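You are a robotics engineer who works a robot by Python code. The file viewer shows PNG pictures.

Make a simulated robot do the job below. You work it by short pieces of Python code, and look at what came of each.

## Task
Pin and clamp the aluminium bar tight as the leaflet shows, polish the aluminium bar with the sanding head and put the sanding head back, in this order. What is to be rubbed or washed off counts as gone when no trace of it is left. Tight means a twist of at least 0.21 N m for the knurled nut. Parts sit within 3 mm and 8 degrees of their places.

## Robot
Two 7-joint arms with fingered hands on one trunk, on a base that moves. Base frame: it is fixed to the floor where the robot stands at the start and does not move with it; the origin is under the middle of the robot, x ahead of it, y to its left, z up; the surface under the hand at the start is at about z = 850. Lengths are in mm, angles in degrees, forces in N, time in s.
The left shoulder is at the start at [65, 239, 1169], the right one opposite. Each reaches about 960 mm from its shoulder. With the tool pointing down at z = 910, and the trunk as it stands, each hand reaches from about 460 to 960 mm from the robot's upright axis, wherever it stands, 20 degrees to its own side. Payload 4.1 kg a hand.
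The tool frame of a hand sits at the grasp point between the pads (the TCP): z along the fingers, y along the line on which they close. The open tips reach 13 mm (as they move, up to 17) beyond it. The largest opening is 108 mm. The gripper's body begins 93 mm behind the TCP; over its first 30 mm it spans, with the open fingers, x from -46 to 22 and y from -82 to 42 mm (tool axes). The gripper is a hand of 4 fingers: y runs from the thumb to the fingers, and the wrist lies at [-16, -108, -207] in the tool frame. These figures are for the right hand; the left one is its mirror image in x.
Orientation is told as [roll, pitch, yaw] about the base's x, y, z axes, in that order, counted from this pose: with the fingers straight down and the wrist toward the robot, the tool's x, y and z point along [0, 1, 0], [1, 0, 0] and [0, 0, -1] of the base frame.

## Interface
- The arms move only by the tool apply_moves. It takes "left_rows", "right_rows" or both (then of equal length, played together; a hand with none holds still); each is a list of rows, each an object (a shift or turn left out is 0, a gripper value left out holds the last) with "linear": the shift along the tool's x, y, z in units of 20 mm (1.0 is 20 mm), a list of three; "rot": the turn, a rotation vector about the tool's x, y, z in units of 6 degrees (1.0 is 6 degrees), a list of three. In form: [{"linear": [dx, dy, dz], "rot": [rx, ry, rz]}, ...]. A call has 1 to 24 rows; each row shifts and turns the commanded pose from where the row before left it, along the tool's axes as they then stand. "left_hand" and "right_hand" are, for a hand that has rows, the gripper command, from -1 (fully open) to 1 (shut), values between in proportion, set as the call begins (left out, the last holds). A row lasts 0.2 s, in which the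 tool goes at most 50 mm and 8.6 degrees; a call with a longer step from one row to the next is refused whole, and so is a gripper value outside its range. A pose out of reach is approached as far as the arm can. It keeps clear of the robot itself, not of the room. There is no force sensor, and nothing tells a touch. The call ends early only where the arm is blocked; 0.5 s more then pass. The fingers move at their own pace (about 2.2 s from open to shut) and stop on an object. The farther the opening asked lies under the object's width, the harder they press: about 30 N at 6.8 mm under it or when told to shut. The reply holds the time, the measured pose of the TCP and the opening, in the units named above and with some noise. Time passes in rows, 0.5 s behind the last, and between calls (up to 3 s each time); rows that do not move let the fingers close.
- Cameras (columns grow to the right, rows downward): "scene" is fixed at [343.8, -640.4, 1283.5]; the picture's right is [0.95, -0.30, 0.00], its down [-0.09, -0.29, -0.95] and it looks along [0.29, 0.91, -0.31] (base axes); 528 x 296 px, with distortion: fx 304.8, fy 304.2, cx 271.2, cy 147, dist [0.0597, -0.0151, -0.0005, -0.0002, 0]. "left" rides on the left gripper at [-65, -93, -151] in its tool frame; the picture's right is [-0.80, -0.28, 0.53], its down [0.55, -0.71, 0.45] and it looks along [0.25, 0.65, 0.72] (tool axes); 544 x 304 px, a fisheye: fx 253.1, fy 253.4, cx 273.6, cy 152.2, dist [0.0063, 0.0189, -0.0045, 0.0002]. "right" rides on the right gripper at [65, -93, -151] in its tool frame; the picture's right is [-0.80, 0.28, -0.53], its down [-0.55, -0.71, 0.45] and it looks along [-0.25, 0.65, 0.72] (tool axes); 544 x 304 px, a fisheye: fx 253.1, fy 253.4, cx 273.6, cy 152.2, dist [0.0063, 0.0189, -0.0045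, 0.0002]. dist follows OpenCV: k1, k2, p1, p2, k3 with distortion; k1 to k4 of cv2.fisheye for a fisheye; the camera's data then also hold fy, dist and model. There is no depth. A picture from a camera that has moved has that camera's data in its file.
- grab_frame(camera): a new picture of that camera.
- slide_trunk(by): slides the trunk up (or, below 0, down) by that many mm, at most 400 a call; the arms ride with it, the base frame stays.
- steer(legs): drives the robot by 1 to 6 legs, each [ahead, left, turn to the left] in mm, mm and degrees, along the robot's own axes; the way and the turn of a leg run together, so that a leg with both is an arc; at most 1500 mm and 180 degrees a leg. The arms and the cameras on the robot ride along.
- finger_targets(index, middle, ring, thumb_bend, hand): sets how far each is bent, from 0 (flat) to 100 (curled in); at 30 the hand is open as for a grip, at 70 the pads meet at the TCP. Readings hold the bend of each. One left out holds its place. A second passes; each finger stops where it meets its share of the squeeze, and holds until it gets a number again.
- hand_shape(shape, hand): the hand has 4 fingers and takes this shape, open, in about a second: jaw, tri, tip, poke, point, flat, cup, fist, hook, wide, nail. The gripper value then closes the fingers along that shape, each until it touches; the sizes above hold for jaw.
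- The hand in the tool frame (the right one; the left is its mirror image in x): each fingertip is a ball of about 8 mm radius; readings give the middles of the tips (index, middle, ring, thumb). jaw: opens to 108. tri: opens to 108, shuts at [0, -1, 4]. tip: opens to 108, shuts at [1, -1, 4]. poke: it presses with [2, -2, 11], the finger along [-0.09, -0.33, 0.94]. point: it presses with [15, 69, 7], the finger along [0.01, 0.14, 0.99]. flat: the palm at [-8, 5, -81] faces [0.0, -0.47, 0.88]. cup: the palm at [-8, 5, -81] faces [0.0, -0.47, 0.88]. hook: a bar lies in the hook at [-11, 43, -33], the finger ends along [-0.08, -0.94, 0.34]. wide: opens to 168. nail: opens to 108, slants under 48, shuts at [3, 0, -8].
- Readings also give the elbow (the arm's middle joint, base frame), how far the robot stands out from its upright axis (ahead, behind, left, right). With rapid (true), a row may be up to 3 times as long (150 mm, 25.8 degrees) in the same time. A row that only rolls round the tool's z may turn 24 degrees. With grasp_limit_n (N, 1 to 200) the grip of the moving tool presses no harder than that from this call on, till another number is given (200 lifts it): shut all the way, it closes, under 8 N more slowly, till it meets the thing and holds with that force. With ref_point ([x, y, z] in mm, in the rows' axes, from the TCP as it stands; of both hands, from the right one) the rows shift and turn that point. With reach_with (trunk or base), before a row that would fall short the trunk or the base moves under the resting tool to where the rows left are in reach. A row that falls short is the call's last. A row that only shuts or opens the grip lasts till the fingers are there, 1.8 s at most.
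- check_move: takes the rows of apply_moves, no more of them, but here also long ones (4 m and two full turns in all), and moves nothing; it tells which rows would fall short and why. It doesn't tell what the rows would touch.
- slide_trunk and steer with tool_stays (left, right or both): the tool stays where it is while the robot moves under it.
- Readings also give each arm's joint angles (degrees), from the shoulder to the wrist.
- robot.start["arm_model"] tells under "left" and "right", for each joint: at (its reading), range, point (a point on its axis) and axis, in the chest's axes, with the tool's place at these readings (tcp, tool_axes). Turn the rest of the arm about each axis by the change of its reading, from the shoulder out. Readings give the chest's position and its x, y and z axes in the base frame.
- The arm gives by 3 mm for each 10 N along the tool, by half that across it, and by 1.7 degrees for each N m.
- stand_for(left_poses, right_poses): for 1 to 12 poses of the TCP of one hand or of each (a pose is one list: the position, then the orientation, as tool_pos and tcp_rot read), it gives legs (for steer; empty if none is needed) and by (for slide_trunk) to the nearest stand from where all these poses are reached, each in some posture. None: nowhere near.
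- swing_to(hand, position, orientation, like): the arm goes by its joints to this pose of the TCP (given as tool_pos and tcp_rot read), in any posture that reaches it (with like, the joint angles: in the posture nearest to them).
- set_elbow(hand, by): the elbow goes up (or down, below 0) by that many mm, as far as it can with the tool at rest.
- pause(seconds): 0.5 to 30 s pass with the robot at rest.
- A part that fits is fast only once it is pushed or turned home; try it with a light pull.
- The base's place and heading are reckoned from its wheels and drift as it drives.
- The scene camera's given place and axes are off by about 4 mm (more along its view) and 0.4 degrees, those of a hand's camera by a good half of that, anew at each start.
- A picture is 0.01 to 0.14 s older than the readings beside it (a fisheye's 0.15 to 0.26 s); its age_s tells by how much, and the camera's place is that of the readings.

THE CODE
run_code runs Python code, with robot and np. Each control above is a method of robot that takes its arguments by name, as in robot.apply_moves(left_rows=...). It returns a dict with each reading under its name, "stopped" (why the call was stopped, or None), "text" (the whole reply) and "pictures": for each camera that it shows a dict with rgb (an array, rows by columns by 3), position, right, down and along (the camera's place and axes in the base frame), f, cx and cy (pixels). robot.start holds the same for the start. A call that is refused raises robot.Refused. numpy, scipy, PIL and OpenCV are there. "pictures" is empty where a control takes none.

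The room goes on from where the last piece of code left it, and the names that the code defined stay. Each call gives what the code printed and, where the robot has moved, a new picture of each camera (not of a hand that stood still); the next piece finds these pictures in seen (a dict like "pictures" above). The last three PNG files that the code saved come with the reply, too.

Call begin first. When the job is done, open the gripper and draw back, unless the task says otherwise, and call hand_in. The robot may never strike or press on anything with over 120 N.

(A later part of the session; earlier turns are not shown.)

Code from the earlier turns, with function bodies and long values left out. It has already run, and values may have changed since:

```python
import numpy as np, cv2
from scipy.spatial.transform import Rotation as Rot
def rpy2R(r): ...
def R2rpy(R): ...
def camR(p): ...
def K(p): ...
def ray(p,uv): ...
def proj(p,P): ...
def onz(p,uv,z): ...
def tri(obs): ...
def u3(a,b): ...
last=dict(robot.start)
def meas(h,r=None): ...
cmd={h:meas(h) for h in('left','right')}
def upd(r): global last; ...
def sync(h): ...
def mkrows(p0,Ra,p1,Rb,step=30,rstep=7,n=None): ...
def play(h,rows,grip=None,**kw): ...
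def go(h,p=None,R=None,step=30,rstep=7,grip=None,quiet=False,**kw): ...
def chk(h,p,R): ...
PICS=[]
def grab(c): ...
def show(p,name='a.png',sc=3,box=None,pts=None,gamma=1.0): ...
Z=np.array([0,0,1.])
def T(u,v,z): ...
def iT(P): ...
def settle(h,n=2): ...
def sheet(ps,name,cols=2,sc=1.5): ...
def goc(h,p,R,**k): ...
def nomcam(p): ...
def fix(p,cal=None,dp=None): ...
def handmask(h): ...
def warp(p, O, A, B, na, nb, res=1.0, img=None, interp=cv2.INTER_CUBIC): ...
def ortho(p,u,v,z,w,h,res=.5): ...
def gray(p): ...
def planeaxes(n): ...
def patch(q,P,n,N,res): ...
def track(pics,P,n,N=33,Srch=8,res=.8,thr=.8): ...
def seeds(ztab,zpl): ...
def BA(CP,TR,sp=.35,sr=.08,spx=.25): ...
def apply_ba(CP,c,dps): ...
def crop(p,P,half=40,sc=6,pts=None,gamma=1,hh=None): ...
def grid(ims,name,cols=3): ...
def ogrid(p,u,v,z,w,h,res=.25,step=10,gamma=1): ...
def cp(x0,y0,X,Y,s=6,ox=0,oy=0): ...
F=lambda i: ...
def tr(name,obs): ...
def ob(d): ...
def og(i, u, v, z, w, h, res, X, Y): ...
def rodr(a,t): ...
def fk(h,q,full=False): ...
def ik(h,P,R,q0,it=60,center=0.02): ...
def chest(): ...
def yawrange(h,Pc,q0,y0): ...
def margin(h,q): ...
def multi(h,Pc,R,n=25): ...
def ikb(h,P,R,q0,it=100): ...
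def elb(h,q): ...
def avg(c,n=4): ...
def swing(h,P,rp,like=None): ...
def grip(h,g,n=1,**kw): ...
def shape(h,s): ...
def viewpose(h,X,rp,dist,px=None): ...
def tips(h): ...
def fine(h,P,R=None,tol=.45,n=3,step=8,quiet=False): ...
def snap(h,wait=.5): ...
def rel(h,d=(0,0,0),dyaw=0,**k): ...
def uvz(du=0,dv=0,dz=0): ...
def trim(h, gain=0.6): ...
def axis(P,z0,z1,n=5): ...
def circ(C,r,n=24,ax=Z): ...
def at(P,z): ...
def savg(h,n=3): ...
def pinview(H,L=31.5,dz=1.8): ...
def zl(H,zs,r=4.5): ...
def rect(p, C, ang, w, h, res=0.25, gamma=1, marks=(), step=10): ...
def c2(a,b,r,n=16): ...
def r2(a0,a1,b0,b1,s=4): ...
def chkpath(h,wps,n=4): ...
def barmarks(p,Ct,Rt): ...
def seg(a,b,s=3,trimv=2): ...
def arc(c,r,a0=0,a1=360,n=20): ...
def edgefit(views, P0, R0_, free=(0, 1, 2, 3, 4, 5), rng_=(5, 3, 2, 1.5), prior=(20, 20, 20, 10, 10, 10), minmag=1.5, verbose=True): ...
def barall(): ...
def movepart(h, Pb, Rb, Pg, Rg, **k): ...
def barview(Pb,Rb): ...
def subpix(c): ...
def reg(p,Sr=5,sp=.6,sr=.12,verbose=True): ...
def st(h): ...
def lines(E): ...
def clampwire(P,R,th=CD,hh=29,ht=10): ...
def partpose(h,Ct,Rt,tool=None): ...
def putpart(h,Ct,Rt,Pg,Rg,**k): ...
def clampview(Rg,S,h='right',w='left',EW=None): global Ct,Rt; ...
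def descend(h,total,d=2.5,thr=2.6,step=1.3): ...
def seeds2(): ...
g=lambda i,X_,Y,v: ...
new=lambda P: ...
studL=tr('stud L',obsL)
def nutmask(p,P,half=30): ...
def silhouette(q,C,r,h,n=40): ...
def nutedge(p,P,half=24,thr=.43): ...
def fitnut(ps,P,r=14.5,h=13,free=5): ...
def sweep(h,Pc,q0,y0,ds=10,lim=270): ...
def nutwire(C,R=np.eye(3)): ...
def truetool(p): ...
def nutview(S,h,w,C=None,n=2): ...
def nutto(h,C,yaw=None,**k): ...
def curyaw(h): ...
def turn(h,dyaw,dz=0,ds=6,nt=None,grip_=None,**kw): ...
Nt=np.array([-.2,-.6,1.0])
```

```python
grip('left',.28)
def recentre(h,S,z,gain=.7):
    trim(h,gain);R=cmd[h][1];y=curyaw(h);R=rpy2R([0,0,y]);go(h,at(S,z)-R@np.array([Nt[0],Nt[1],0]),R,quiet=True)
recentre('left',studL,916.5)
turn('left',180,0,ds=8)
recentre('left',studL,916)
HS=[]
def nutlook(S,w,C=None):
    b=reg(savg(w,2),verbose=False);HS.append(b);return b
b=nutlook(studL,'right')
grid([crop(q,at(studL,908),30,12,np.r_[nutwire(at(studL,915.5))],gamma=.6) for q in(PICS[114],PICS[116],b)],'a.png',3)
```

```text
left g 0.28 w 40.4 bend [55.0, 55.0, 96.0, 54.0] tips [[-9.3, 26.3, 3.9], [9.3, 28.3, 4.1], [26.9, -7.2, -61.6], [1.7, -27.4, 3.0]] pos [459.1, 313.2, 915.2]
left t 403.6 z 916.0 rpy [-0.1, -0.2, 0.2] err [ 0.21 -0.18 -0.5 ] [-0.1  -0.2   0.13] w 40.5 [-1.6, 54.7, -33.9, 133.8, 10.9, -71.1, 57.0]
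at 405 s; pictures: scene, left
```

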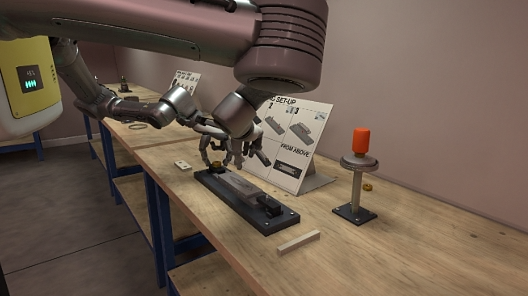

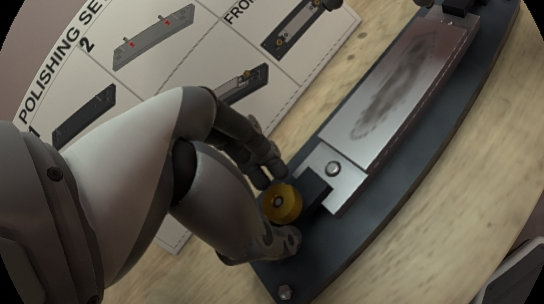

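View /workdir/runs/start0/a.png

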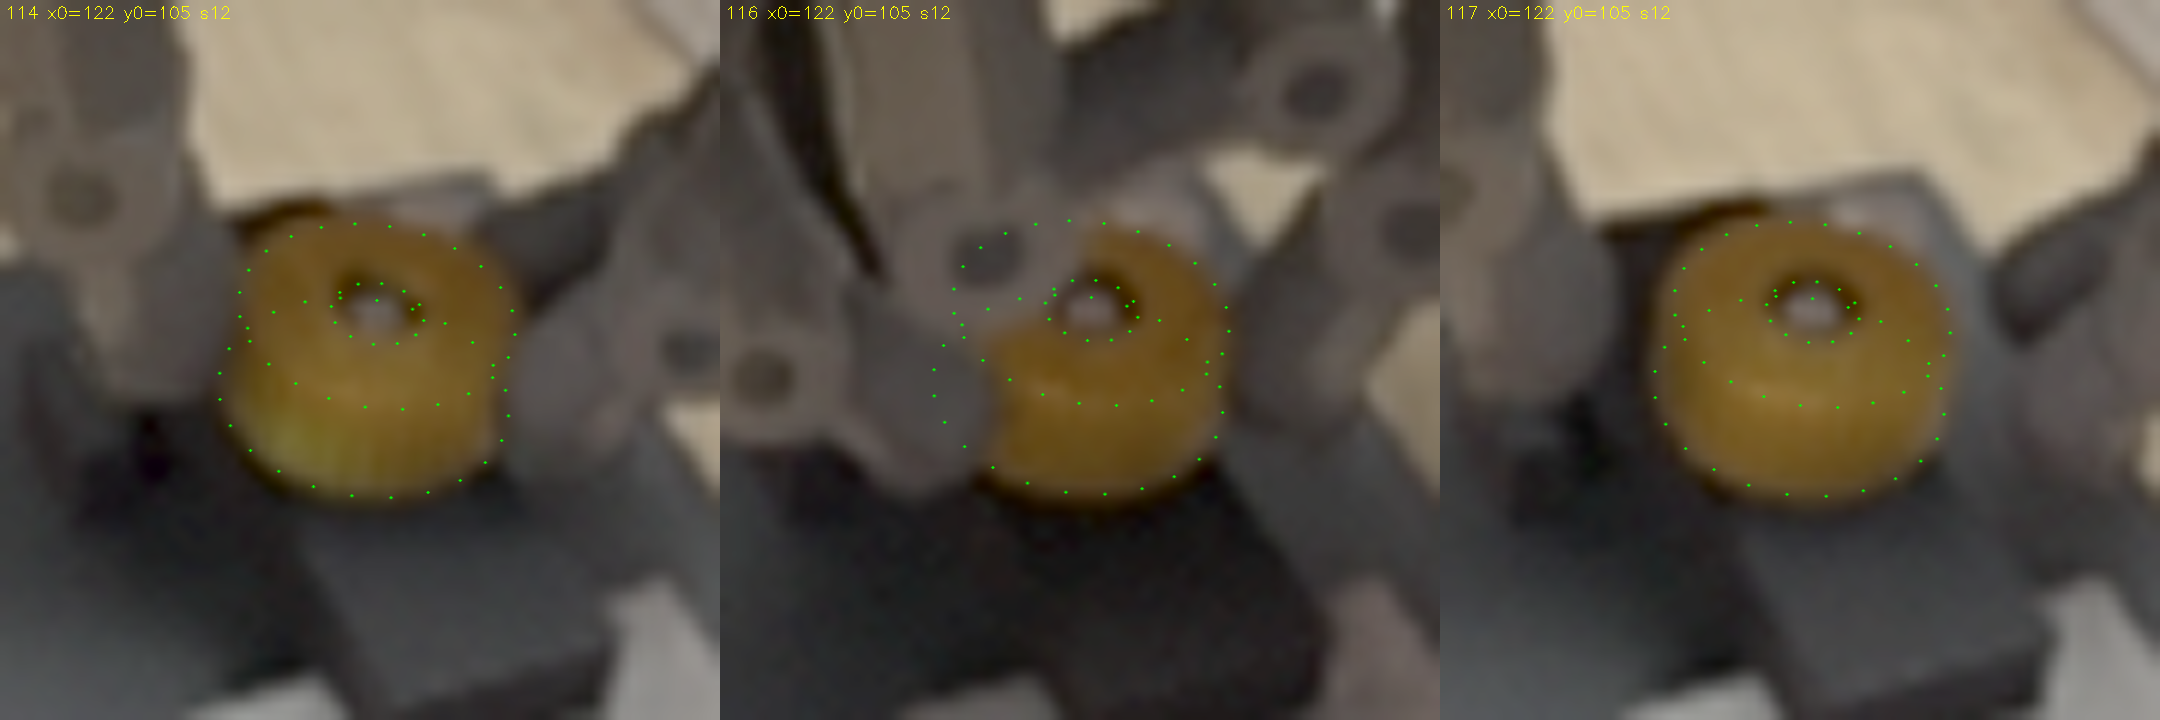

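```python
def nutz(p,S,z0=914):
    q=fix(p);c=proj(q,at(S,z0-6));half=22
    im,x0,y0=nutmask(p,at(S,z0-6),half);im=cv2.GaussianBlur(im,(0,0),1.5)
    yel=np.clip(((im[...,0]-im[...,2])/np.maximum(im[...,0],25)-.42)/.2,0,1)*np.clip((im[...,0]-im[...,2]-6)/10,0,1)
    best=[]
    zs=np.arange(907,919,.25)
    for z in zs:
        pts=proj(q,np.r_[circ(at(S,z),14.2,40),circ(at(S,z-1),15,40),circ(at(S,z-11),15,40),circ(at(S,z-12),14.2,40)])
        hull=cv2.convexHull((((pts-[x0,y0]+.5)*4-.5)*16).astype(np.int32));m=np.zeros(yel.shape,np.uint8);cv2.fillConvexPoly(m,hull,255,cv2.LINE_AA,4)
        best.append(((m/255.-.5)*(yel-.5)).sum())
    best=np.array(best);j=best.argmax();sl=slice(max(0,j-5),j+6);co=np.polyfit(zs[sl],best[sl],2)
    return round(-co[1]/2/co[0],2)
print([nutz(q,studL) for q in(PICS[114],PICS[116],b)])
def stroke(h,w,S,zg,force=12,ang=180,dz=-.6,ds=6):
    recentre(h,S,zg,.5)
    grip(h,1,grasp_limit_n=force);grip(h,1,n=2)
    ok=turn(h,-ang,dz,ds);tp=last[h+'_fingertips']
    grip(h,.28)
    if not ok: return None
    trim(h,.3);ok=turn(h,ang,0,ds=8)
    b=nutlook(S,w);z=nutz(b,S);print('NUT TOP',z,'tips at end',tp);return z if ok else None
for zg in(914.5,914,913.4):
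    z=stroke('left','right',studL,zg)
    if z is None: break
grid([crop(q,at(studL,908),25,10,np.r_[nutwire(at(studL,915.5))],gamma=.6) for q in HS[-4:]],'a.png',4)
```

```text
[np.float64(916.26), np.float64(914.95), np.float64(915.31)]
left g 1 w 23.7 bend [62.0, 63.0, 95.0, 60.0] tips [[-9.9, 18.2, 4.9], [8.5, 18.2, 3.7], [26.9, -7.6, -60.7], [0.8, -21.9, 3.3]] pos [461.2, 312.4, 914.4]
left g 1 w 22.1 bend [62.0, 63.0, 100.0, 60.0] tips [[-9.9, 16.5, 4.6], [9.6, 16.8, 4.1], [27.0, -6.2, -68.2], [1.6, -21.2, 3.1]] pos [460.8, 312.4, 914.4]
left t 415.0 z 913.2 rpy [-0.1, 0.0, 179.9] err [-1.1   0.62 -0.7 ] [ 0.1   0.   -0.23] w 22.3 [49.5, 59.6, -66.8, 108.5, 100.7, -98.5, -122.4]
left g 0.28 w 38.9 bend [56.0, 56.0, 96.0, 56.0] tips [[-9.3, 26.8, 3.6], [8.5, 26.9, 4.5], [27.0, -7.6, -60.5], [2.0, -28.5, 3.6]] pos [457.5, 313.1, 913.4]
left t 421.6 z 913.5 rpy [-0.1, 0.1, 0.1] err [-2.02  0.09 -0.25] [-0.07  0.13  0.07] w 38.9 [-0.8, 56.8, -36.3, 133.7, 10.5, -69.8, 59.7]
NUT TOP 914.9 tips at end [[-8.8, 15.6, 4.1], [8.8, 16.4, 4.4], [27.0, -3.7, -70.8], [1.6, -21.7, 2.8]]
left g 1 w 22.5 bend [62.0, 62.0, 100.0, 62.0] tips [[-10.3, 18.8, 4.7], [10.3, 17.9, 4.1], [26.4, -4.9, -70.7], [1.1, -20.3, 3.3]] pos [459.3, 313.3, 915.1]
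left g 1 w 22.4 bend [63.0, 63.0, 100.0, 61.0] tips [[-9.8, 18.4, 3.8], [10.3, 17.9, 4.1], [27.6, -3.7, -71.0], [1.1, -20.3, 3.3]] pos [459.6, 313.3, 914.9]
left t 432.7 z 915.1 rpy [0.0, -0.1, 179.6] err [-0.19  0.12  1.7 ] [ 0.    0.1  -0.37] w 22.8 [51.1, 59.9, -69.1, 108.3, 101.4, -97.1, -123.0]
left g 0.28 w 39.8 bend [56.0, 55.0, 96.0, 55.0] tips [[-8.9, 27.3, 4.0], [8.2, 27.3, 3.7], [27.2, -7.0, -60.9], [1.8, -28.2, 3.2]] pos [458.0, 312.4, 914.7]
left t 439.2 z 914.8 rpy [-0.3, -0.1, 0.4] err [0.33 0.3  1.01] [-0.3  -0.07  0.48] w 39.6 [0.5, 58.7, -38.4, 133.3, 10.0, -68.7, 62.5]
NUT TOP 914.2 tips at end [[-9.6, 17.9, 4.4], [9.0, 17.9, 4.0], [27.6, -3.7, -71.0], [1.1, -20.3, 3.3]]
left g 1 w 22.9 bend [62.0, 63.0, 96.0, 59.0] tips [[-8.6, 18.5, 4.1], [8.9, 16.9, 5.4], [26.7, -6.9, -60.6], [0.9, -23.5, 3.7]] pos [461.1, 312.6, 914.6]
left g 1 w 23.9 bend [63.0, 63.0, 100.0, 59.0] tips [[-8.9, 17.1, 3.9], [8.9, 16.9, 5.4], [27.4, -5.7, -69.7], [1.6, -21.9, 2.9]] pos [461.0, 312.7, 914.2]
left t 449.3 z 913.9 rpy [0.2, -0.2, -179.9] err [-0.59 -0.18  1.1 ] [-0.2   0.2   0.04] w 22.7 [53.9, 60.7, -72.5, 108.3, 103.3, -94.8, -123.3]
left g 0.28 w 39.0 bend [55.0, 55.0, 95.0, 55.0] tips [[-9.1, 26.5, 4.6], [9.1, 27.1, 4.9], [27.4, -8.3, -60.3], [1.9, -27.9, 3.1]] pos [459.0, 312.6, 913.1]
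left t 456.1 z 913.4 rpy [0.2, 0.0, 0.0] err [1.03 0.74 0.51] [ 0.14  0.06 -0.1 ] w 39.4 [2.5, 61.4, -41.6, 133.6, 9.6, -68.1, 65.5]
NUT TOP 913.57 tips at end [[-10.3, 17.1, 3.8], [8.6, 16.7, 4.2], [26.7, -3.9, -71.0], [1.7, -22.3, 3.6]]
at 457 s; pictures: scene, a.png
```

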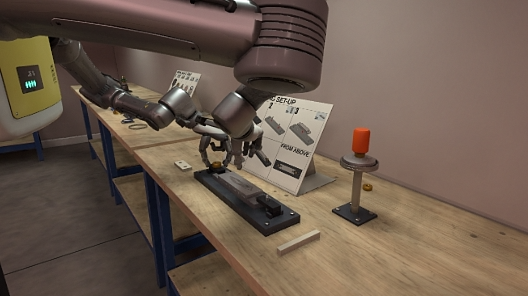

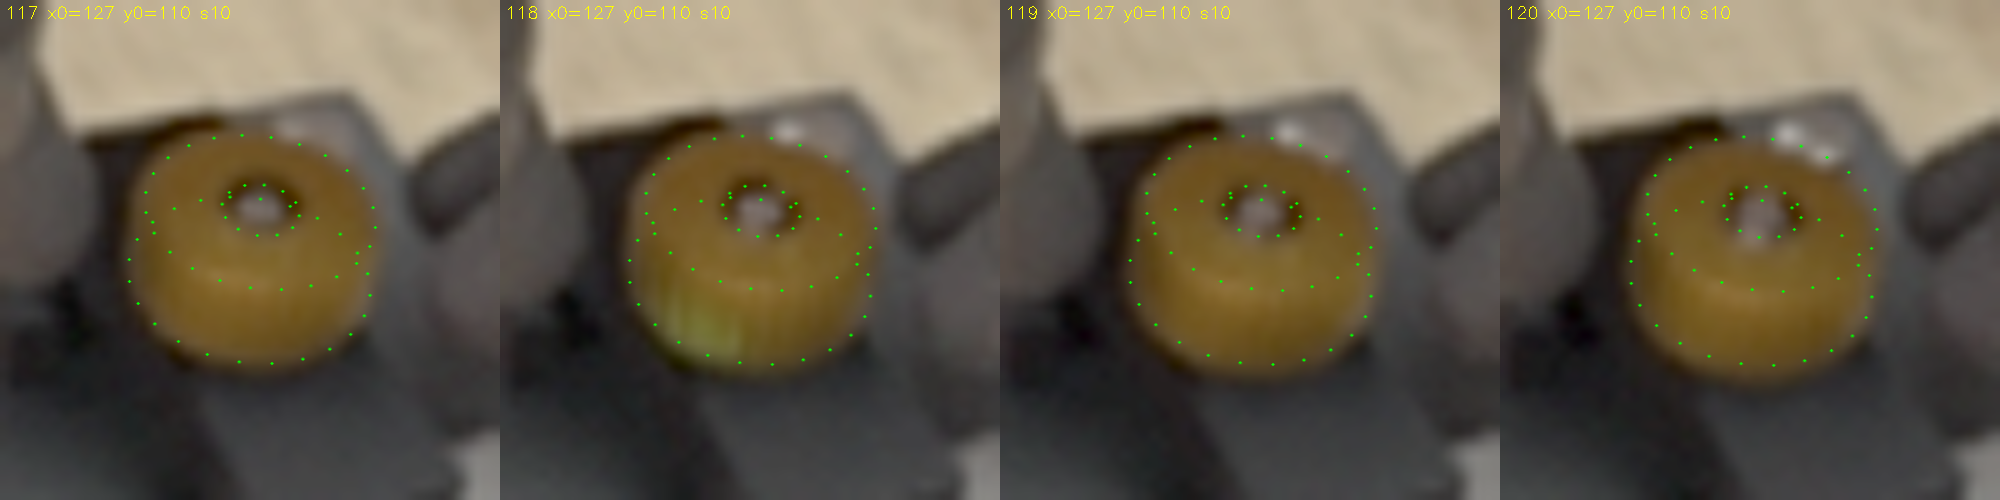

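```python
zs=[913.57]
for k in range(6):
    z=stroke('left','right',studL,913.0,dz=-.2)
    if z is None: break
    zs.append(z)
    if len(zs)>2 and zs[-3]-zs[-1]<.45: break
print(zs)
grid([crop(q,at(studL,908),22,10,np.r_[nutwire(at(studL,915.5))],gamma=.6) for q in HS[-4:]],'a.png',4)
```

```text
left g 1 w 22.1 bend [62.0, 63.0, 98.0, 60.0] tips [[-10.5, 18.8, 4.4], [10.0, 16.7, 5.0], [26.6, -6.5, -65.0], [1.0, -21.3, 4.0]] pos [459.8, 312.3, 913.7]
left g 1 w 21.4 bend [62.0, 62.0, 100.0, 60.0] tips [[-9.3, 18.4, 4.7], [10.0, 16.7, 5.0], [27.1, -4.8, -71.1], [1.0, -21.3, 4.0]] pos [459.9, 312.3, 913.8]
left t 466.1 z 913.7 rpy [0.2, -0.2, -179.7] err [ 0.3  -0.58  0.9 ] [-0.2  0.2  0.2] w 22.1 [55.7, 61.0, -75.4, 108.3, 104.0, -92.7, -123.5]
left g 0.28 w 38.7 bend [56.0, 55.0, 95.0, 55.0] tips [[-10.3, 27.0, 4.8], [10.5, 26.5, 5.2], [26.8, -6.8, -60.2], [2.2, -27.1, 2.3]] pos [457.2, 312.7, 911.8]
left t 472.8 z 914.1 rpy [-0.3, -0.2, 0.4] err [ 0.17 -1.19  1.6 ] [-0.24 -0.17  0.27] w 38.8 [4.0, 63.6, -44.2, 133.6, 9.1, -66.6, 68.9]
NUT TOP 913.03 tips at end [[-10.2, 16.8, 4.0], [10.4, 16.0, 4.1], [26.5, -4.7, -70.8], [0.8, -21.9, 3.4]]
left g 1 w 23.9 bend [62.0, 62.0, 95.0, 60.0] tips [[-8.8, 18.2, 4.7], [8.3, 17.7, 4.5], [26.8, -6.8, -60.2], [1.2, -22.0, 2.9]] pos [460.6, 313.5, 912.2]
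left g 1 w 24.6 bend [63.0, 63.0, 100.0, 59.0] tips [[-9.7, 17.5, 4.0], [8.3, 17.7, 4.5], [26.7, -7.0, -68.7], [1.2, -22.0, 2.9]] pos [460.5, 313.5, 911.8]
left t 482.9 z 912.7 rpy [-0.3, -0.2, -179.9] err [-1.    0.32 -0.1 ] [ 0.3   0.2  -0.12] w 22.7 [58.9, 61.3, -80.3, 108.1, 105.2, -89.8, -124.3]
left g 0.28 w 39.7 bend [56.0, 56.0, 96.0, 55.0] tips [[-10.1, 27.2, 4.1], [9.2, 27.8, 3.7], [27.0, -7.4, -61.1], [2.2, -28.0, 2.7]] pos [457.5, 311.6, 911.0]
left t 489.4 z 913.2 rpy [-0.6, -0.1, 0.5] err [0.28 0.34 0.94] [-0.51 -0.04  0.29] w 39.8 [6.4, 66.5, -47.6, 134.0, 9.1, -65.4, 72.6]
NUT TOP 912.62 tips at end [[-9.1, 16.8, 4.4], [9.1, 16.8, 3.4], [26.7, -5.0, -71.3], [1.2, -22.0, 2.9]]
left g 1 w 26.1 bend [62.0, 62.0, 98.0, 60.0] tips [[-9.2, 18.5, 4.0], [10.4, 18.3, 4.4], [26.9, -8.2, -65.3], [0.9, -19.7, 2.1]] pos [458.8, 312.5, 912.8]
left g 1 w 25.5 bend [62.0, 62.0, 100.0, 60.0] tips [[-9.2, 18.5, 4.0], [10.4, 18.3, 4.4], [27.1, -4.9, -71.5], [0.6, -21.4, 2.9]] pos [459.2, 312.3, 912.9]
left t 499.7 z 913.4 rpy [0.3, -0.1, -179.8] err [ 0.6  -1.48  0.6 ] [-0.3   0.1  -0.11] w 23.8 [62.1, 62.2, -83.4, 108.9, 107.2, -87.9, -124.7]
left g 0.28 w 38.0 bend [56.0, 56.0, 96.0, 56.0] tips [[-9.1, 24.9, 5.4], [10.2, 25.3, 4.6], [27.0, -7.2, -60.8], [1.5, -28.3, 3.9]] pos [457.6, 313.2, 912.9]
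left t 506.3 z 914.6 rpy [0.0, 0.0, 0.6] err [-0.04 -1.44  1.77] [ 0.   -0.03  0.27] w 38.6 [9.1, 68.5, -51.1, 134.5, 8.6, -65.7, 75.4]
NUT TOP 912.09 tips at end [[-8.8, 17.0, 3.1], [10.0, 16.8, 4.1], [26.5, -4.0, -71.4], [0.6, -21.4, 2.9]]
left g 1 w 23.1 bend [62.0, 63.0, 99.0, 60.0] tips [[-9.8, 18.3, 3.5], [9.7, 18.1, 4.4], [26.8, -7.2, -64.8], [1.7, -20.9, 3.3]] pos [459.5, 313.4, 912.1]
left g 1 w 23.1 bend [62.0, 63.0, 100.0, 60.0] tips [[-7.9, 18.4, 3.3], [9.7, 18.1, 4.4], [27.4, -4.6, -71.2], [1.7, -20.9, 3.3]] pos [459.6, 313.3, 912.1]
left t 516.2 z 917.7 rpy [0.5, 0.3, -179.7] err [-1.   -5.28  4.9 ] [-0.5  -0.3  -0.07] w 17.5 [65.7, 62.4, -87.6, 109.2, 109.2, -85.1, -125.3]
left g 0.28 w 38.5 bend [55.0, 55.0, 95.0, 57.0] tips [[-9.7, 26.5, 4.2], [8.7, 26.7, 3.4], [27.3, -6.9, -60.0], [2.2, -28.0, 4.3]] pos [459.4, 313.1, 914.0]
left t 522.9 z 913.8 rpy [-0.4, 0.0, 0.7] err [-0.98  1.09  0.64] [-0.43 -0.    0.35] w 39.8 [11.0, 69.9, -54.5, 133.6, 7.4, -63.9, 78.4]
NUT TOP 911.74 tips at end [[-9.3, 18.1, 6.3], [10.3, 11.3, 3.1], [26.5, -6.0, -67.0], [1.0, -18.9, 3.1]]
left g 1 w 23.9 bend [63.0, 63.0, 98.0, 59.0] tips [[-10.3, 17.3, 4.3], [9.4, 16.9, 3.9], [26.8, -6.8, -65.8], [1.4, -21.2, 3.4]] pos [460.1, 312.6, 912.8]
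left g 1 w 23.3 bend [63.0, 63.0, 100.0, 59.0] tips [[-10.3, 17.3, 4.3], [9.4, 16.9, 3.9], [26.5, -4.8, -71.1], [1.2, -21.8, 3.1]] pos [460.2, 312.5, 912.9]
left t 533.5 z 912.7 rpy [0.1, -0.3, -179.3] err [ 0.   -4.48 -0.1 ] [-0.1   0.3   0.18] w 12.2 [68.3, 61.6, -92.4, 108.2, 110.4, -82.3, -126.1]
left g 0.28 w 39.2 bend [56.0, 55.0, 95.0, 56.0] tips [[-9.1, 26.5, 4.6], [8.3, 28.0, 4.1], [27.2, -8.2, -60.1], [2.1, -27.7, 2.7]] pos [458.6, 312.0, 912.2]
left t 540.1 z 913.4 rpy [0.0, 0.0, 0.6] err [-0.44  0.42  0.78] [0.03 0.09 0.05] w 39.3 [13.4, 71.9, -57.4, 134.5, 7.2, -63.7, 80.7]
NUT TOP 911.61 tips at end [[-9.1, 15.4, 4.9], [10.4, 10.2, 4.4], [26.5, -4.8, -71.1], [0.6, -17.9, 2.9]]
left g 1 w 20.7 bend [65.0, 64.0, 99.0, 61.0] tips [[-9.3, 15.9, 4.1], [9.6, 16.7, 3.7], [27.4, -7.3, -66.3], [1.6, -19.9, 3.2]] pos [458.5, 311.6, 913.0]
left g 1 w 21.6 bend [66.0, 64.0, 100.0, 61.0] tips [[-9.2, 14.0, 3.1], [9.6, 16.7, 3.7], [27.0, -5.3, -71.2], [0.3, -18.2, 2.5]] pos [458.9, 311.2, 912.6]
left t 550.4 z 913.9 rpy [0.2, -0.1, -179.2] err [-1.3  -2.28  1.1 ] [-0.2   0.1   0.28] w 15.4 [72.4, 61.7, -97.3, 108.6, 112.5, -79.4, -127.0]
left g 0.28 w 39.1 bend [56.0, 56.0, 96.0, 55.0] tips [[-9.6, 27.1, 3.6], [10.9, 27.7, 4.5], [27.6, -7.4, -60.9], [2.3, -29.6, 2.4]] pos [458.3, 312.0, 912.0]
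left t 556.9 z 912.5 rpy [-0.3, 0.0, 0.8] err [ 0.15 -1.79 -0.06] [-0.27  0.03  0.16] w 39.8 [14.2, 72.1, -58.9, 134.1, 6.6, -63.1, 81.9]
NUT TOP 911.59 tips at end [[-9.3, 13.5, 4.9], [10.0, 13.5, 3.4], [27.0, -5.3, -71.2], [0.8, -18.5, 3.5]]
[913.57, np.float64(913.03), np.float64(912.62), np.float64(912.09), np.float64(911.74), np.float64(911.61), np.float64(911.59)]
at 557 s; pictures: scene, a.png
```

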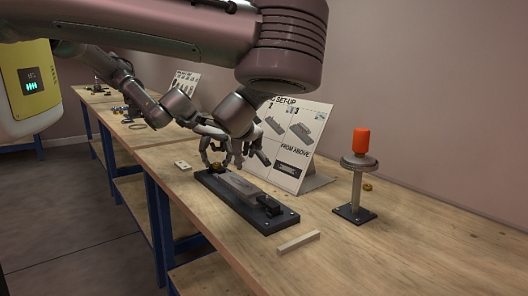

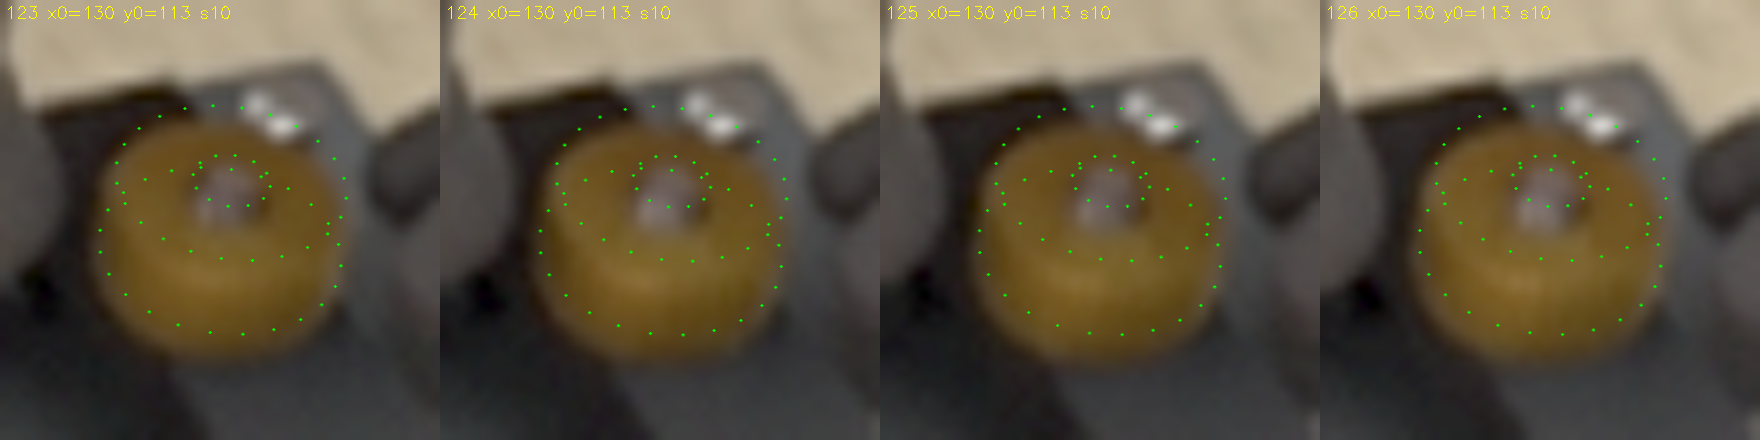

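```python
def relrot(a,b):
    # turn of the hand camera between two pictures at nearly the same place, from mapped patches
    b2=dict(b);b2['tool']=a['tool'];b2['dp']=a['dp'].copy();a2=dict(a)
    reg(a2,sp=3,sr=1,verbose=False);b2['dp']=a2['dp'].copy();reg(b2,sp=3,sr=1,verbose=False,Sr=7)
    return b2['dp']-a2['dp']
def tighten(h,S,z,force=30,ang=25,y0=None,ds=2.5):
    if y0 is not None: turn(h,y0-curyaw(h),0,ds=8)
    trim(h,.5);recentre(h,S,z+.6,0)
    p=reg(snap(h),verbose=False);P,R=truetool(p);cmd[h]=(P,cmd[h][1]);recentre(h,S,z,0)
    grip(h,1,grasp_limit_n=force);grip(h,1,n=3)
    y_a=last[h+'_tcp_rot'][2]
    turn(h,-ang,0,ds);print(last[h+'_fingertips'])
    a=reg(snap(h),verbose=False);y_b=last[h+'_tcp_rot'][2];j_b=np.array(last[h+'_joint angles'])
    grip(h,.28);b=snap(h);d=relrot(a,b)
    print('release: reading yaw',round(last[h+'_tcp_rot'][2]-y_b,2),'camera',d,'=> twist about',round(-d[5]/1.7,2),'N m')
    return d
d=tighten('left',studL,912.2,30,25,y0=5)
b=nutlook(studL,'right');print(nutz(b,studL))
```

```text
left t 557.9 z 912.2 rpy [-0.3, 0.0, 4.8] err [-0.24 -1.63 -0.36] [-0.27  0.01 -0.2 ] w 39.8 [13.9, 70.5, -58.4, 134.4, 6.0, -67.2, 84.5]
left g 1 w 22.9 bend [65.0, 64.0, 96.0, 60.0] tips [[-9.7, 14.9, 4.4], [10.7, 16.9, 2.8], [26.8, -7.6, -61.5], [0.5, -18.4, 1.5]] pos [458.8, 312.2, 913.3]
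left g 1 w 14.9 bend [66.0, 64.0, 100.0, 62.0] tips [[-10.1, 12.6, 3.9], [10.2, 15.6, 4.2], [26.7, -5.7, -70.9], [0.1, -17.2, 1.8]] pos [459.9, 312.8, 913.1]
left t 564.3 z 915.7 rpy [0.9, 0.0, -19.5] err [2.47 8.24 3.5 ] [ 0.85 -0.3   0.6 ] w 6.2 [17.6, 78.9, -62.3, 131.4, 11.7, -44.1, 65.8]
time_s: 564.3
left_tool_pos: [462.8, 321.1, 915.7]
left_tcp_rot: [0.9, 0.0, -19.5]
left_gripper_width: 6.2
left_shape: tri
left_bend: [60.0, 71.0, 100.0, 64.0]
left_fingertips: [[-7.2, 16.9, 7.3], [8.0, 5.8, 2.2], [26.7, -5.7, -70.9], [-0.5, -13.7, 1.4]]
left_joint angles: [17.6, 78.9, -62.3, 131.4, 11.7, -44.1, 65.8]
left_elbow: [154.0, 604.4, 1243.0]
right_tool_pos: [519.5, 166.1, 975.5]
right_tcp_rot: [12.0, -15.1, 50.1]
right_gripper_width: 47.7
right_shape: tri
right_bend: [52.0, 52.0, 95.0, 52.0]
right_fingertips: [[9.0, 31.3, 3.3], [-9.6, 30.9, 4.1], [-26.8, -7.5, -59.8], [-2.9, -32.1, 2.4]]
right_joint angles: [78.3, 28.3, -89.2, 99.2, -145.0, 30.2, -109.5]
right_elbow: [463.0, -296.7, 1284.3]
left joints allow a turn about the tool's z of: [40.0, -80.0]
trunk travel left (down, up): [-836.0, 104.0]
robot x, y, heading: [-0.6, -0.6, 0.3]
stands out: [580.0, 289.0, 681.0, 359.0]
chest position: [5.3, 4.1, 1330.2]
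chest axes: [[1.0, 0.0, -0.0035], [0.0, 1.0, -0.0038], [0.0035, 0.0038, 1.0]]
[[-7.2, 16.9, 7.3], [8.0, 5.8, 2.2], [26.7, -5.7, -70.9], [-0.5, -13.7, 1.4]]
left g 0.28 w 41.8 bend [55.0, 56.0, 95.0, 54.0] tips [[-10.7, 26.9, 4.0], [9.4, 26.3, 3.7], [27.2, -6.9, -59.1], [2.3, -30.8, 3.7]] pos [462.3, 313.0, 913.6]
release: reading yaw -0.1 camera [0. 0. 0. 0. 0. 0.] => twist about -0.0 N m
911.62
at 567 s; pictures: scene, left
```

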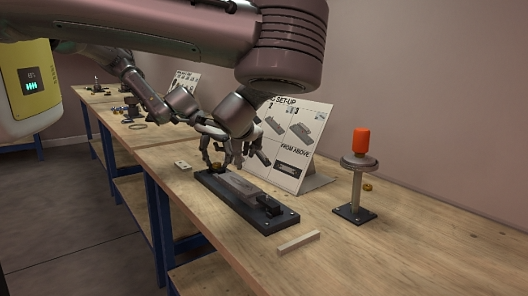

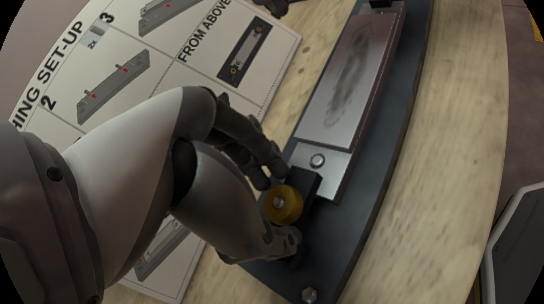

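```python
trim('left',1);rel('left',(0,0,30),step=8)
shape('left','tip');grip('left',.22)
print(chkpath('left',[(at(studL,943),[0,0,38]),(at(studL,909),[0,0,38]),(at(studL,909),[0,0,0])]))
Nt=np.array([-.3,-.3,3.])
go('left',at(studL,935),[0,0,33]);recentre('left',studL,916,1.)
p=reg(snap('left'));P,R=truetool(p);cmd['left']=(P,R);recentre('left',studL,909,0)
a,b=nutview(studL,'left','right',at(studL,911.6));st('left')
```

```text
left t 568.3 at [460.  311.9 943.5] rpy [  0.1   0.1 -19.9] err [-0.7 -0.2  0.7] [ 0. -0. -0.] w 39.2
left tip w 103.6 [[-0.1, 60.4, 3.4], [10.9, -4.8, -46.5], [27.2, -6.9, -59.1], [7.1, -60.8, 1.9]]
left g 0.22 w 41.4 bend [55.0, 93.0, 95.0, 54.0] tips [[0.4, 26.8, 3.7], [8.8, -4.5, -50.9], [26.9, -8.1, -59.5], [2.1, -29.8, 3.0]] pos [460.3, 313.2, 943.5]
every row is in reach
left fingertips at the last pose, as now bent (base frame): [[486.0, 314.0, 905.0], [455.0, 323.0, 959.0], [451.0, 341.0, 968.0], [430.0, 316.0, 905.0]]
left t 573.4 at [458.6 312.7 935.3] rpy [ 0.1 -0.1 33.2] err [-1.09 -0.18  0.3 ] [ 0.14 -0.03  0.2 ] w 43.1
reg 131 31 dp [ 1.33  0.4  -0.23  0.02  0.08  0.04] med px 0.139
reg 132 29 dp [ 1.01 -0.01  0.78 -0.03  0.02  0.02] med px 0.126
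reg 133 57 dp [ 0.6   0.25  0.33 -0.02  0.04 -0.06] med px 0.084
tool [536.06 149.08 908.48] nut off stud [ 0.    0.   -3.84] [[-0.5, 28.7, 3.6], [8.8, -4.5, -50.9], [26.9, -8.1, -59.5], [2.1, -29.8, 3.0]]
left [17.0, 60.4, -59.5, 134.0, 6.0, -93.9, 104.5] elbow [179.7, 554.4, 1133.7] to cam 1215 chest z 1328.7
at 576 s; pictures: scene, left, a.png
```

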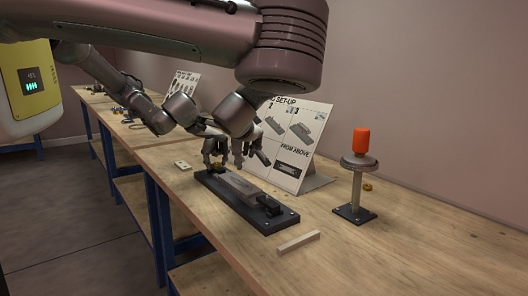

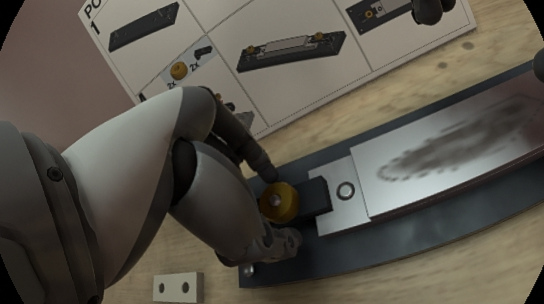

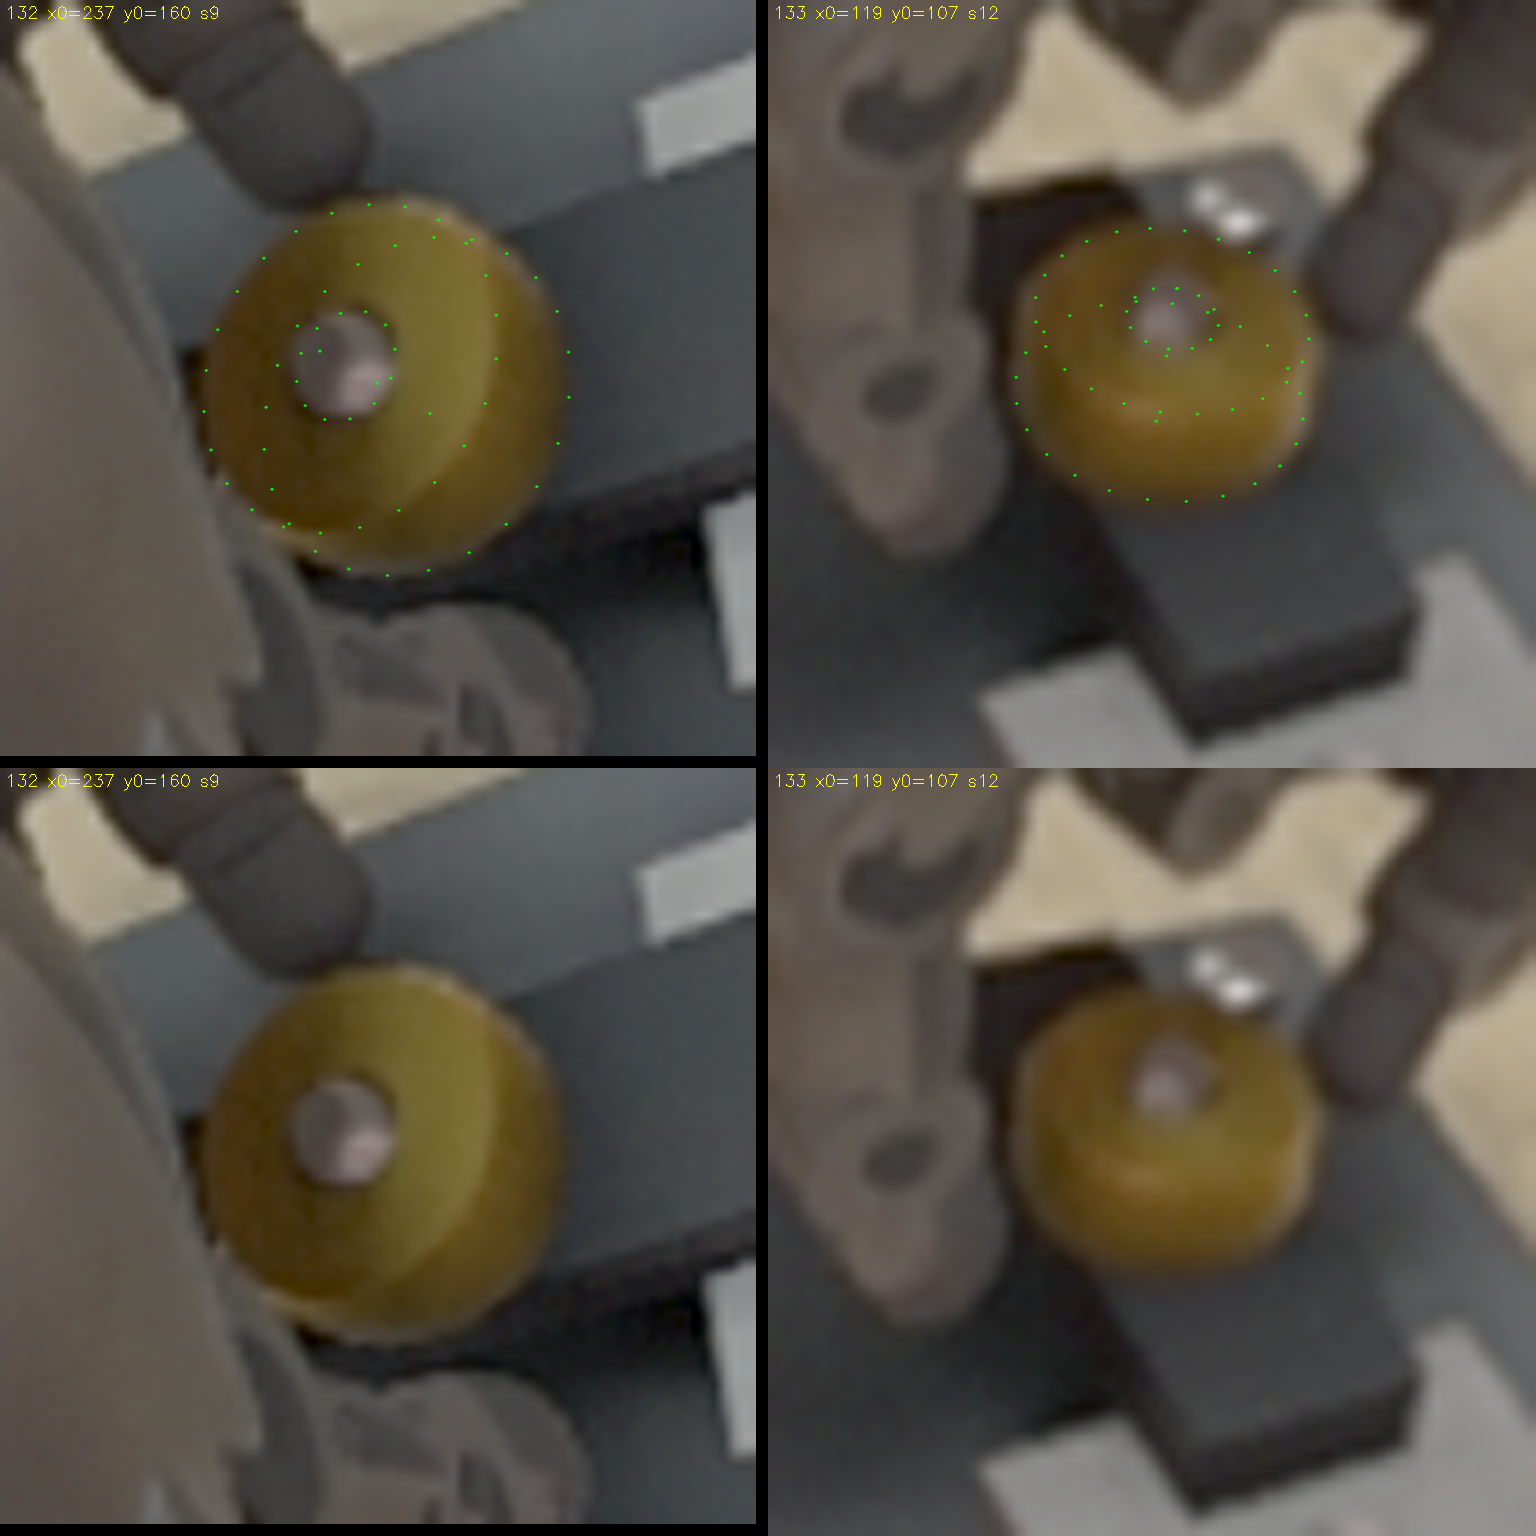

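```python
def relrot(a,b):
    a2=dict(a);a2['dp']=a.get('dp',np.zeros(6)).copy();reg(a2,sp=3,sr=1,verbose=False,Sr=8)
    b2=dict(b);b2['dp']=np.zeros(6);reg(b2,sp=3,sr=1,verbose=False,Sr=8)
    (Pa,Ra),(Pb_,Rb_)=truetool(a2),truetool(b2)
    return np.r_[Pb_-Pa,np.degrees(Rot.from_matrix(Rb_@Ra.T).as_rotvec())]
def twist(h,force,steps,da=8):
    grip(h,1,grasp_limit_n=force);grip(h,1,n=3)
    for i in range(steps):
        ok=turn(h,-da,0,2);print('   ',last[h+'_fingertips'][0],last[h+'_fingertips'][1],last[h+'_fingertips'][3])
        if not ok or np.linalg.norm(meas(h)[0]-cmd[h][0])>4.5: break
    a=savg(h,2);y_b=last[h+'_tcp_rot'][2]
    grip(h,.22);b=savg(h,2);d=relrot(a,b)
    print('release: reading yaw',round(last[h+'_tcp_rot'][2]-y_b,2),'camera',d,'=> twist about',round(-d[5]/1.7,2),'N m')
    return a,b
a,b=twist('left',22,4)
grid([crop(q,at(studL,908),45,8,None,gamma=.6) for q in(a,b)],'a.png',2)
```

```text
left g 1 w 23.8 bend [64.0, 97.0, 98.0, 61.0] tips [[0.4, 15.8, 2.3], [9.2, -4.1, -57.5], [27.2, -7.8, -64.9], [-0.5, -17.7, 2.1]] pos [460.0, 312.1, 910.7]
left g 1 w 16.8 bend [65.0, 100.0, 100.0, 62.0] tips [[-1.2, 14.1, 3.5], [9.0, -3.1, -63.0], [27.4, -4.0, -71.2], [0.7, -18.4, 3.6]] pos [460.5, 313.4, 910.9]
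left t 580.6 z 911.9 rpy [-0.3, -0.3, 25.2] err [-0.54  1.92  2.9 ] [-0.14 -0.4   0.16] w 13.4 [16.2, 64.0, -59.8, 134.8, 5.0, -86.4, 99.8]
    [0.3, 14.8, 4.8] [9.9, -3.5, -63.8] [-0.2, -16.8, 2.8]
left t 582.0 z 912.0 rpy [0.0, -0.1, 17.4] err [-0.29  1.74  3.  ] [ 0.03 -0.1   0.36] w 13.4 [16.0, 66.9, -60.3, 134.7, 5.1, -79.1, 94.6]
    [-1.3, 16.1, 4.7] [8.6, -2.9, -63.8] [-0.2, -16.8, 2.8]
left t 583.3 z 912.4 rpy [0.2, 0.0, 9.2] err [-0.54  1.67  3.4 ] [0.2  0.03 0.16] w 12.2 [16.7, 70.4, -61.8, 134.5, 5.3, -71.0, 89.8]
    [-1.3, 16.1, 4.7] [8.6, -2.9, -63.8] [-0.2, -16.8, 2.8]
left t 584.6 z 912.5 rpy [0.2, -0.2, 1.1] err [-0.19  1.21  3.5 ] [ 0.2  -0.2   0.06] w 12.2 [16.6, 73.2, -62.3, 133.7, 5.6, -62.8, 84.4]
    [-1.3, 16.1, 4.7] [9.6, -3.1, -63.1] [-0.2, -16.8, 2.8]
left g 0.22 w 43.3 bend [54.0, 93.0, 95.0, 55.0] tips [[0.3, 29.3, 4.4], [8.2, -4.2, -51.1], [27.2, -7.5, -60.3], [1.7, -29.7, 3.1]] pos [460.8, 312.3, 908.6]
release: reading yaw -0.1 camera [-0.35 -2.03 -3.38 -0.19  0.11 -0.13] => twist about 0.08 N m
at 587 s; pictures: scene, left, a.png
```

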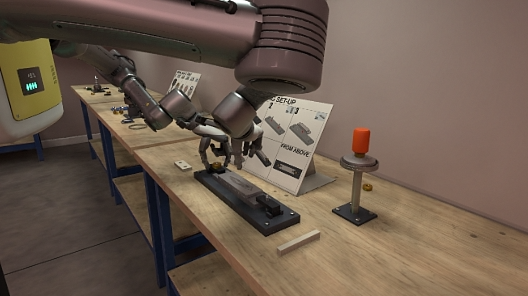

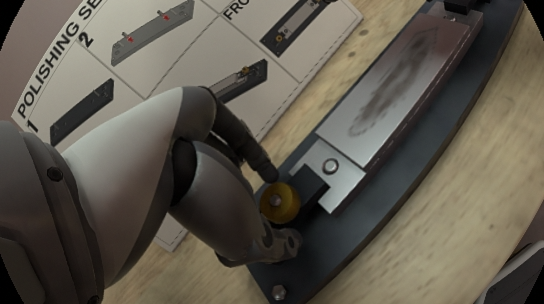

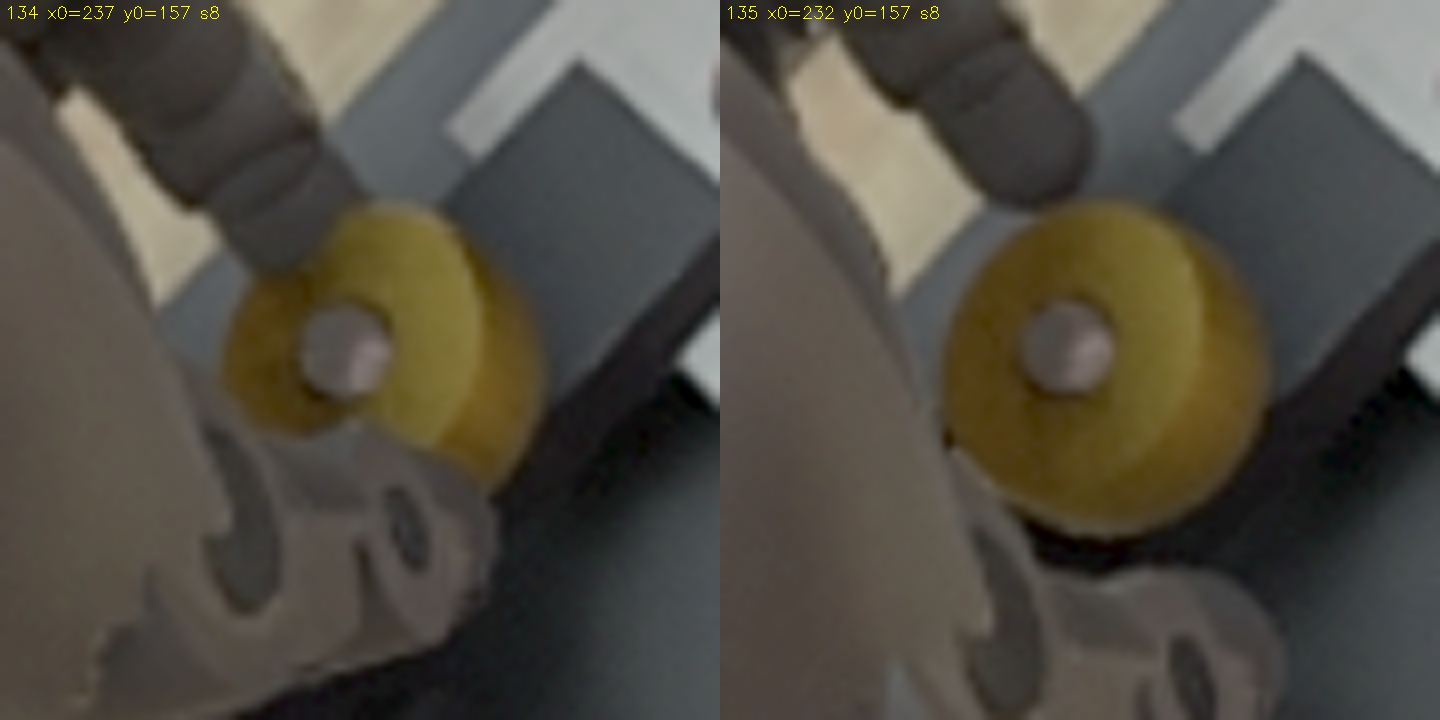

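```python
turn('left',18.7-curyaw('left'),0,ds=6)
p=reg(snap('left'));P,R=truetool(p);cmd['left']=(P,R);recentre('left',studL,908.5,0)
ims=[]
def side(tag):
    b=snap('right',0);im=crop(b,at(studL,910),36,7,tips('left'),gamma=.6);cv2.putText(im,tag,(5,40),0,.7,(0,255,255),2);ims.append(im)
side('open')
for f in(4,7,11,15,20):
    grip('left',1,grasp_limit_n=f);upd(robot.pause(seconds=1.5));print('   ',f,last['left_gripper_width'],last['left_fingertips'][0],last['left_fingertips'][3],meas('left')[0]-cmd['left'][0]);side(f'{f} N')
r=grip('left',.22);print(r['pictures'].keys())
grid(ims,'a.png',3)
```

```text
left t 588.0 z 907.4 rpy [-0.4, -0.1, 18.7] err [ 0.42 -0.86 -1.6 ] [-0.35 -0.22 -0.  ] w 43.3 [16.3, 66.5, -61.0, 134.4, 4.7, -79.6, 96.2]
reg 136 24 dp [ 0.63  0.56  0.45 -0.11 -0.03  0.03] med px 0.139
left g 1 w 26.7 bend [59.0, 94.0, 96.0, 59.0] tips [[-0.3, 21.3, 4.2], [9.5, -3.3, -52.9], [26.9, -7.7, -62.7], [1.6, -21.9, 2.7]] pos [460.4, 313.5, 909.3]
    4 24.5 [-0.3, 21.1, 4.0] [0.9, -20.4, 3.0] [0.52 0.24 1.  ]
left g 1 w 24.6 bend [60.0, 100.0, 100.0, 61.0] tips [[0.3, 19.9, 4.2], [8.4, -2.8, -62.1], [26.9, -5.3, -70.1], [0.9, -20.4, 3.0]] pos [460.3, 313.3, 909.3]
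    7 25.9 [0.3, 19.9, 4.2] [0.9, -20.4, 3.0] [0.52 0.34 0.6 ]
left g 1 w 23.8 bend [60.0, 100.0, 100.0, 61.0] tips [[0.3, 19.9, 4.2], [9.1, -1.8, -63.6], [27.2, -3.7, -70.1], [0.9, -20.4, 3.0]] pos [460.4, 313.4, 909.3]
    11 23.2 [0.1, 20.3, 5.1] [1.0, -19.8, 3.4] [0.42 0.24 0.9 ]
left g 1 w 20.1 bend [62.0, 100.0, 100.0, 62.0] tips [[-1.7, 17.8, 5.6], [9.1, -1.8, -63.6], [27.2, -3.7, -70.1], [-0.4, -15.5, 2.0]] pos [458.2, 312.3, 911.1]
    15 16.5 [-1.1, 15.7, 3.4] [1.4, -18.2, 3.5] [-0.08  0.44  2.3 ]
left g 1 w 15.4 bend [64.0, 99.0, 100.0, 64.0] tips [[-0.7, 14.4, 3.8], [8.1, -2.7, -61.3], [26.7, -5.8, -69.9], [1.4, -18.2, 3.5]] pos [459.6, 314.9, 911.4]
    20 16.3 [-2.3, 15.4, 5.2] [0.0, -17.1, 2.8] [-0.08  2.14  2.2 ]
left g 0.22 w 39.6 bend [53.0, 93.0, 95.0, 56.0] tips [[-1.6, 29.6, 4.3], [9.0, -4.2, -51.9], [27.3, -8.2, -59.8], [2.2, -29.3, 2.4]] pos [458.9, 313.2, 908.9]
dict_keys([])
at 602 s; pictures: scene, left, a.png
```

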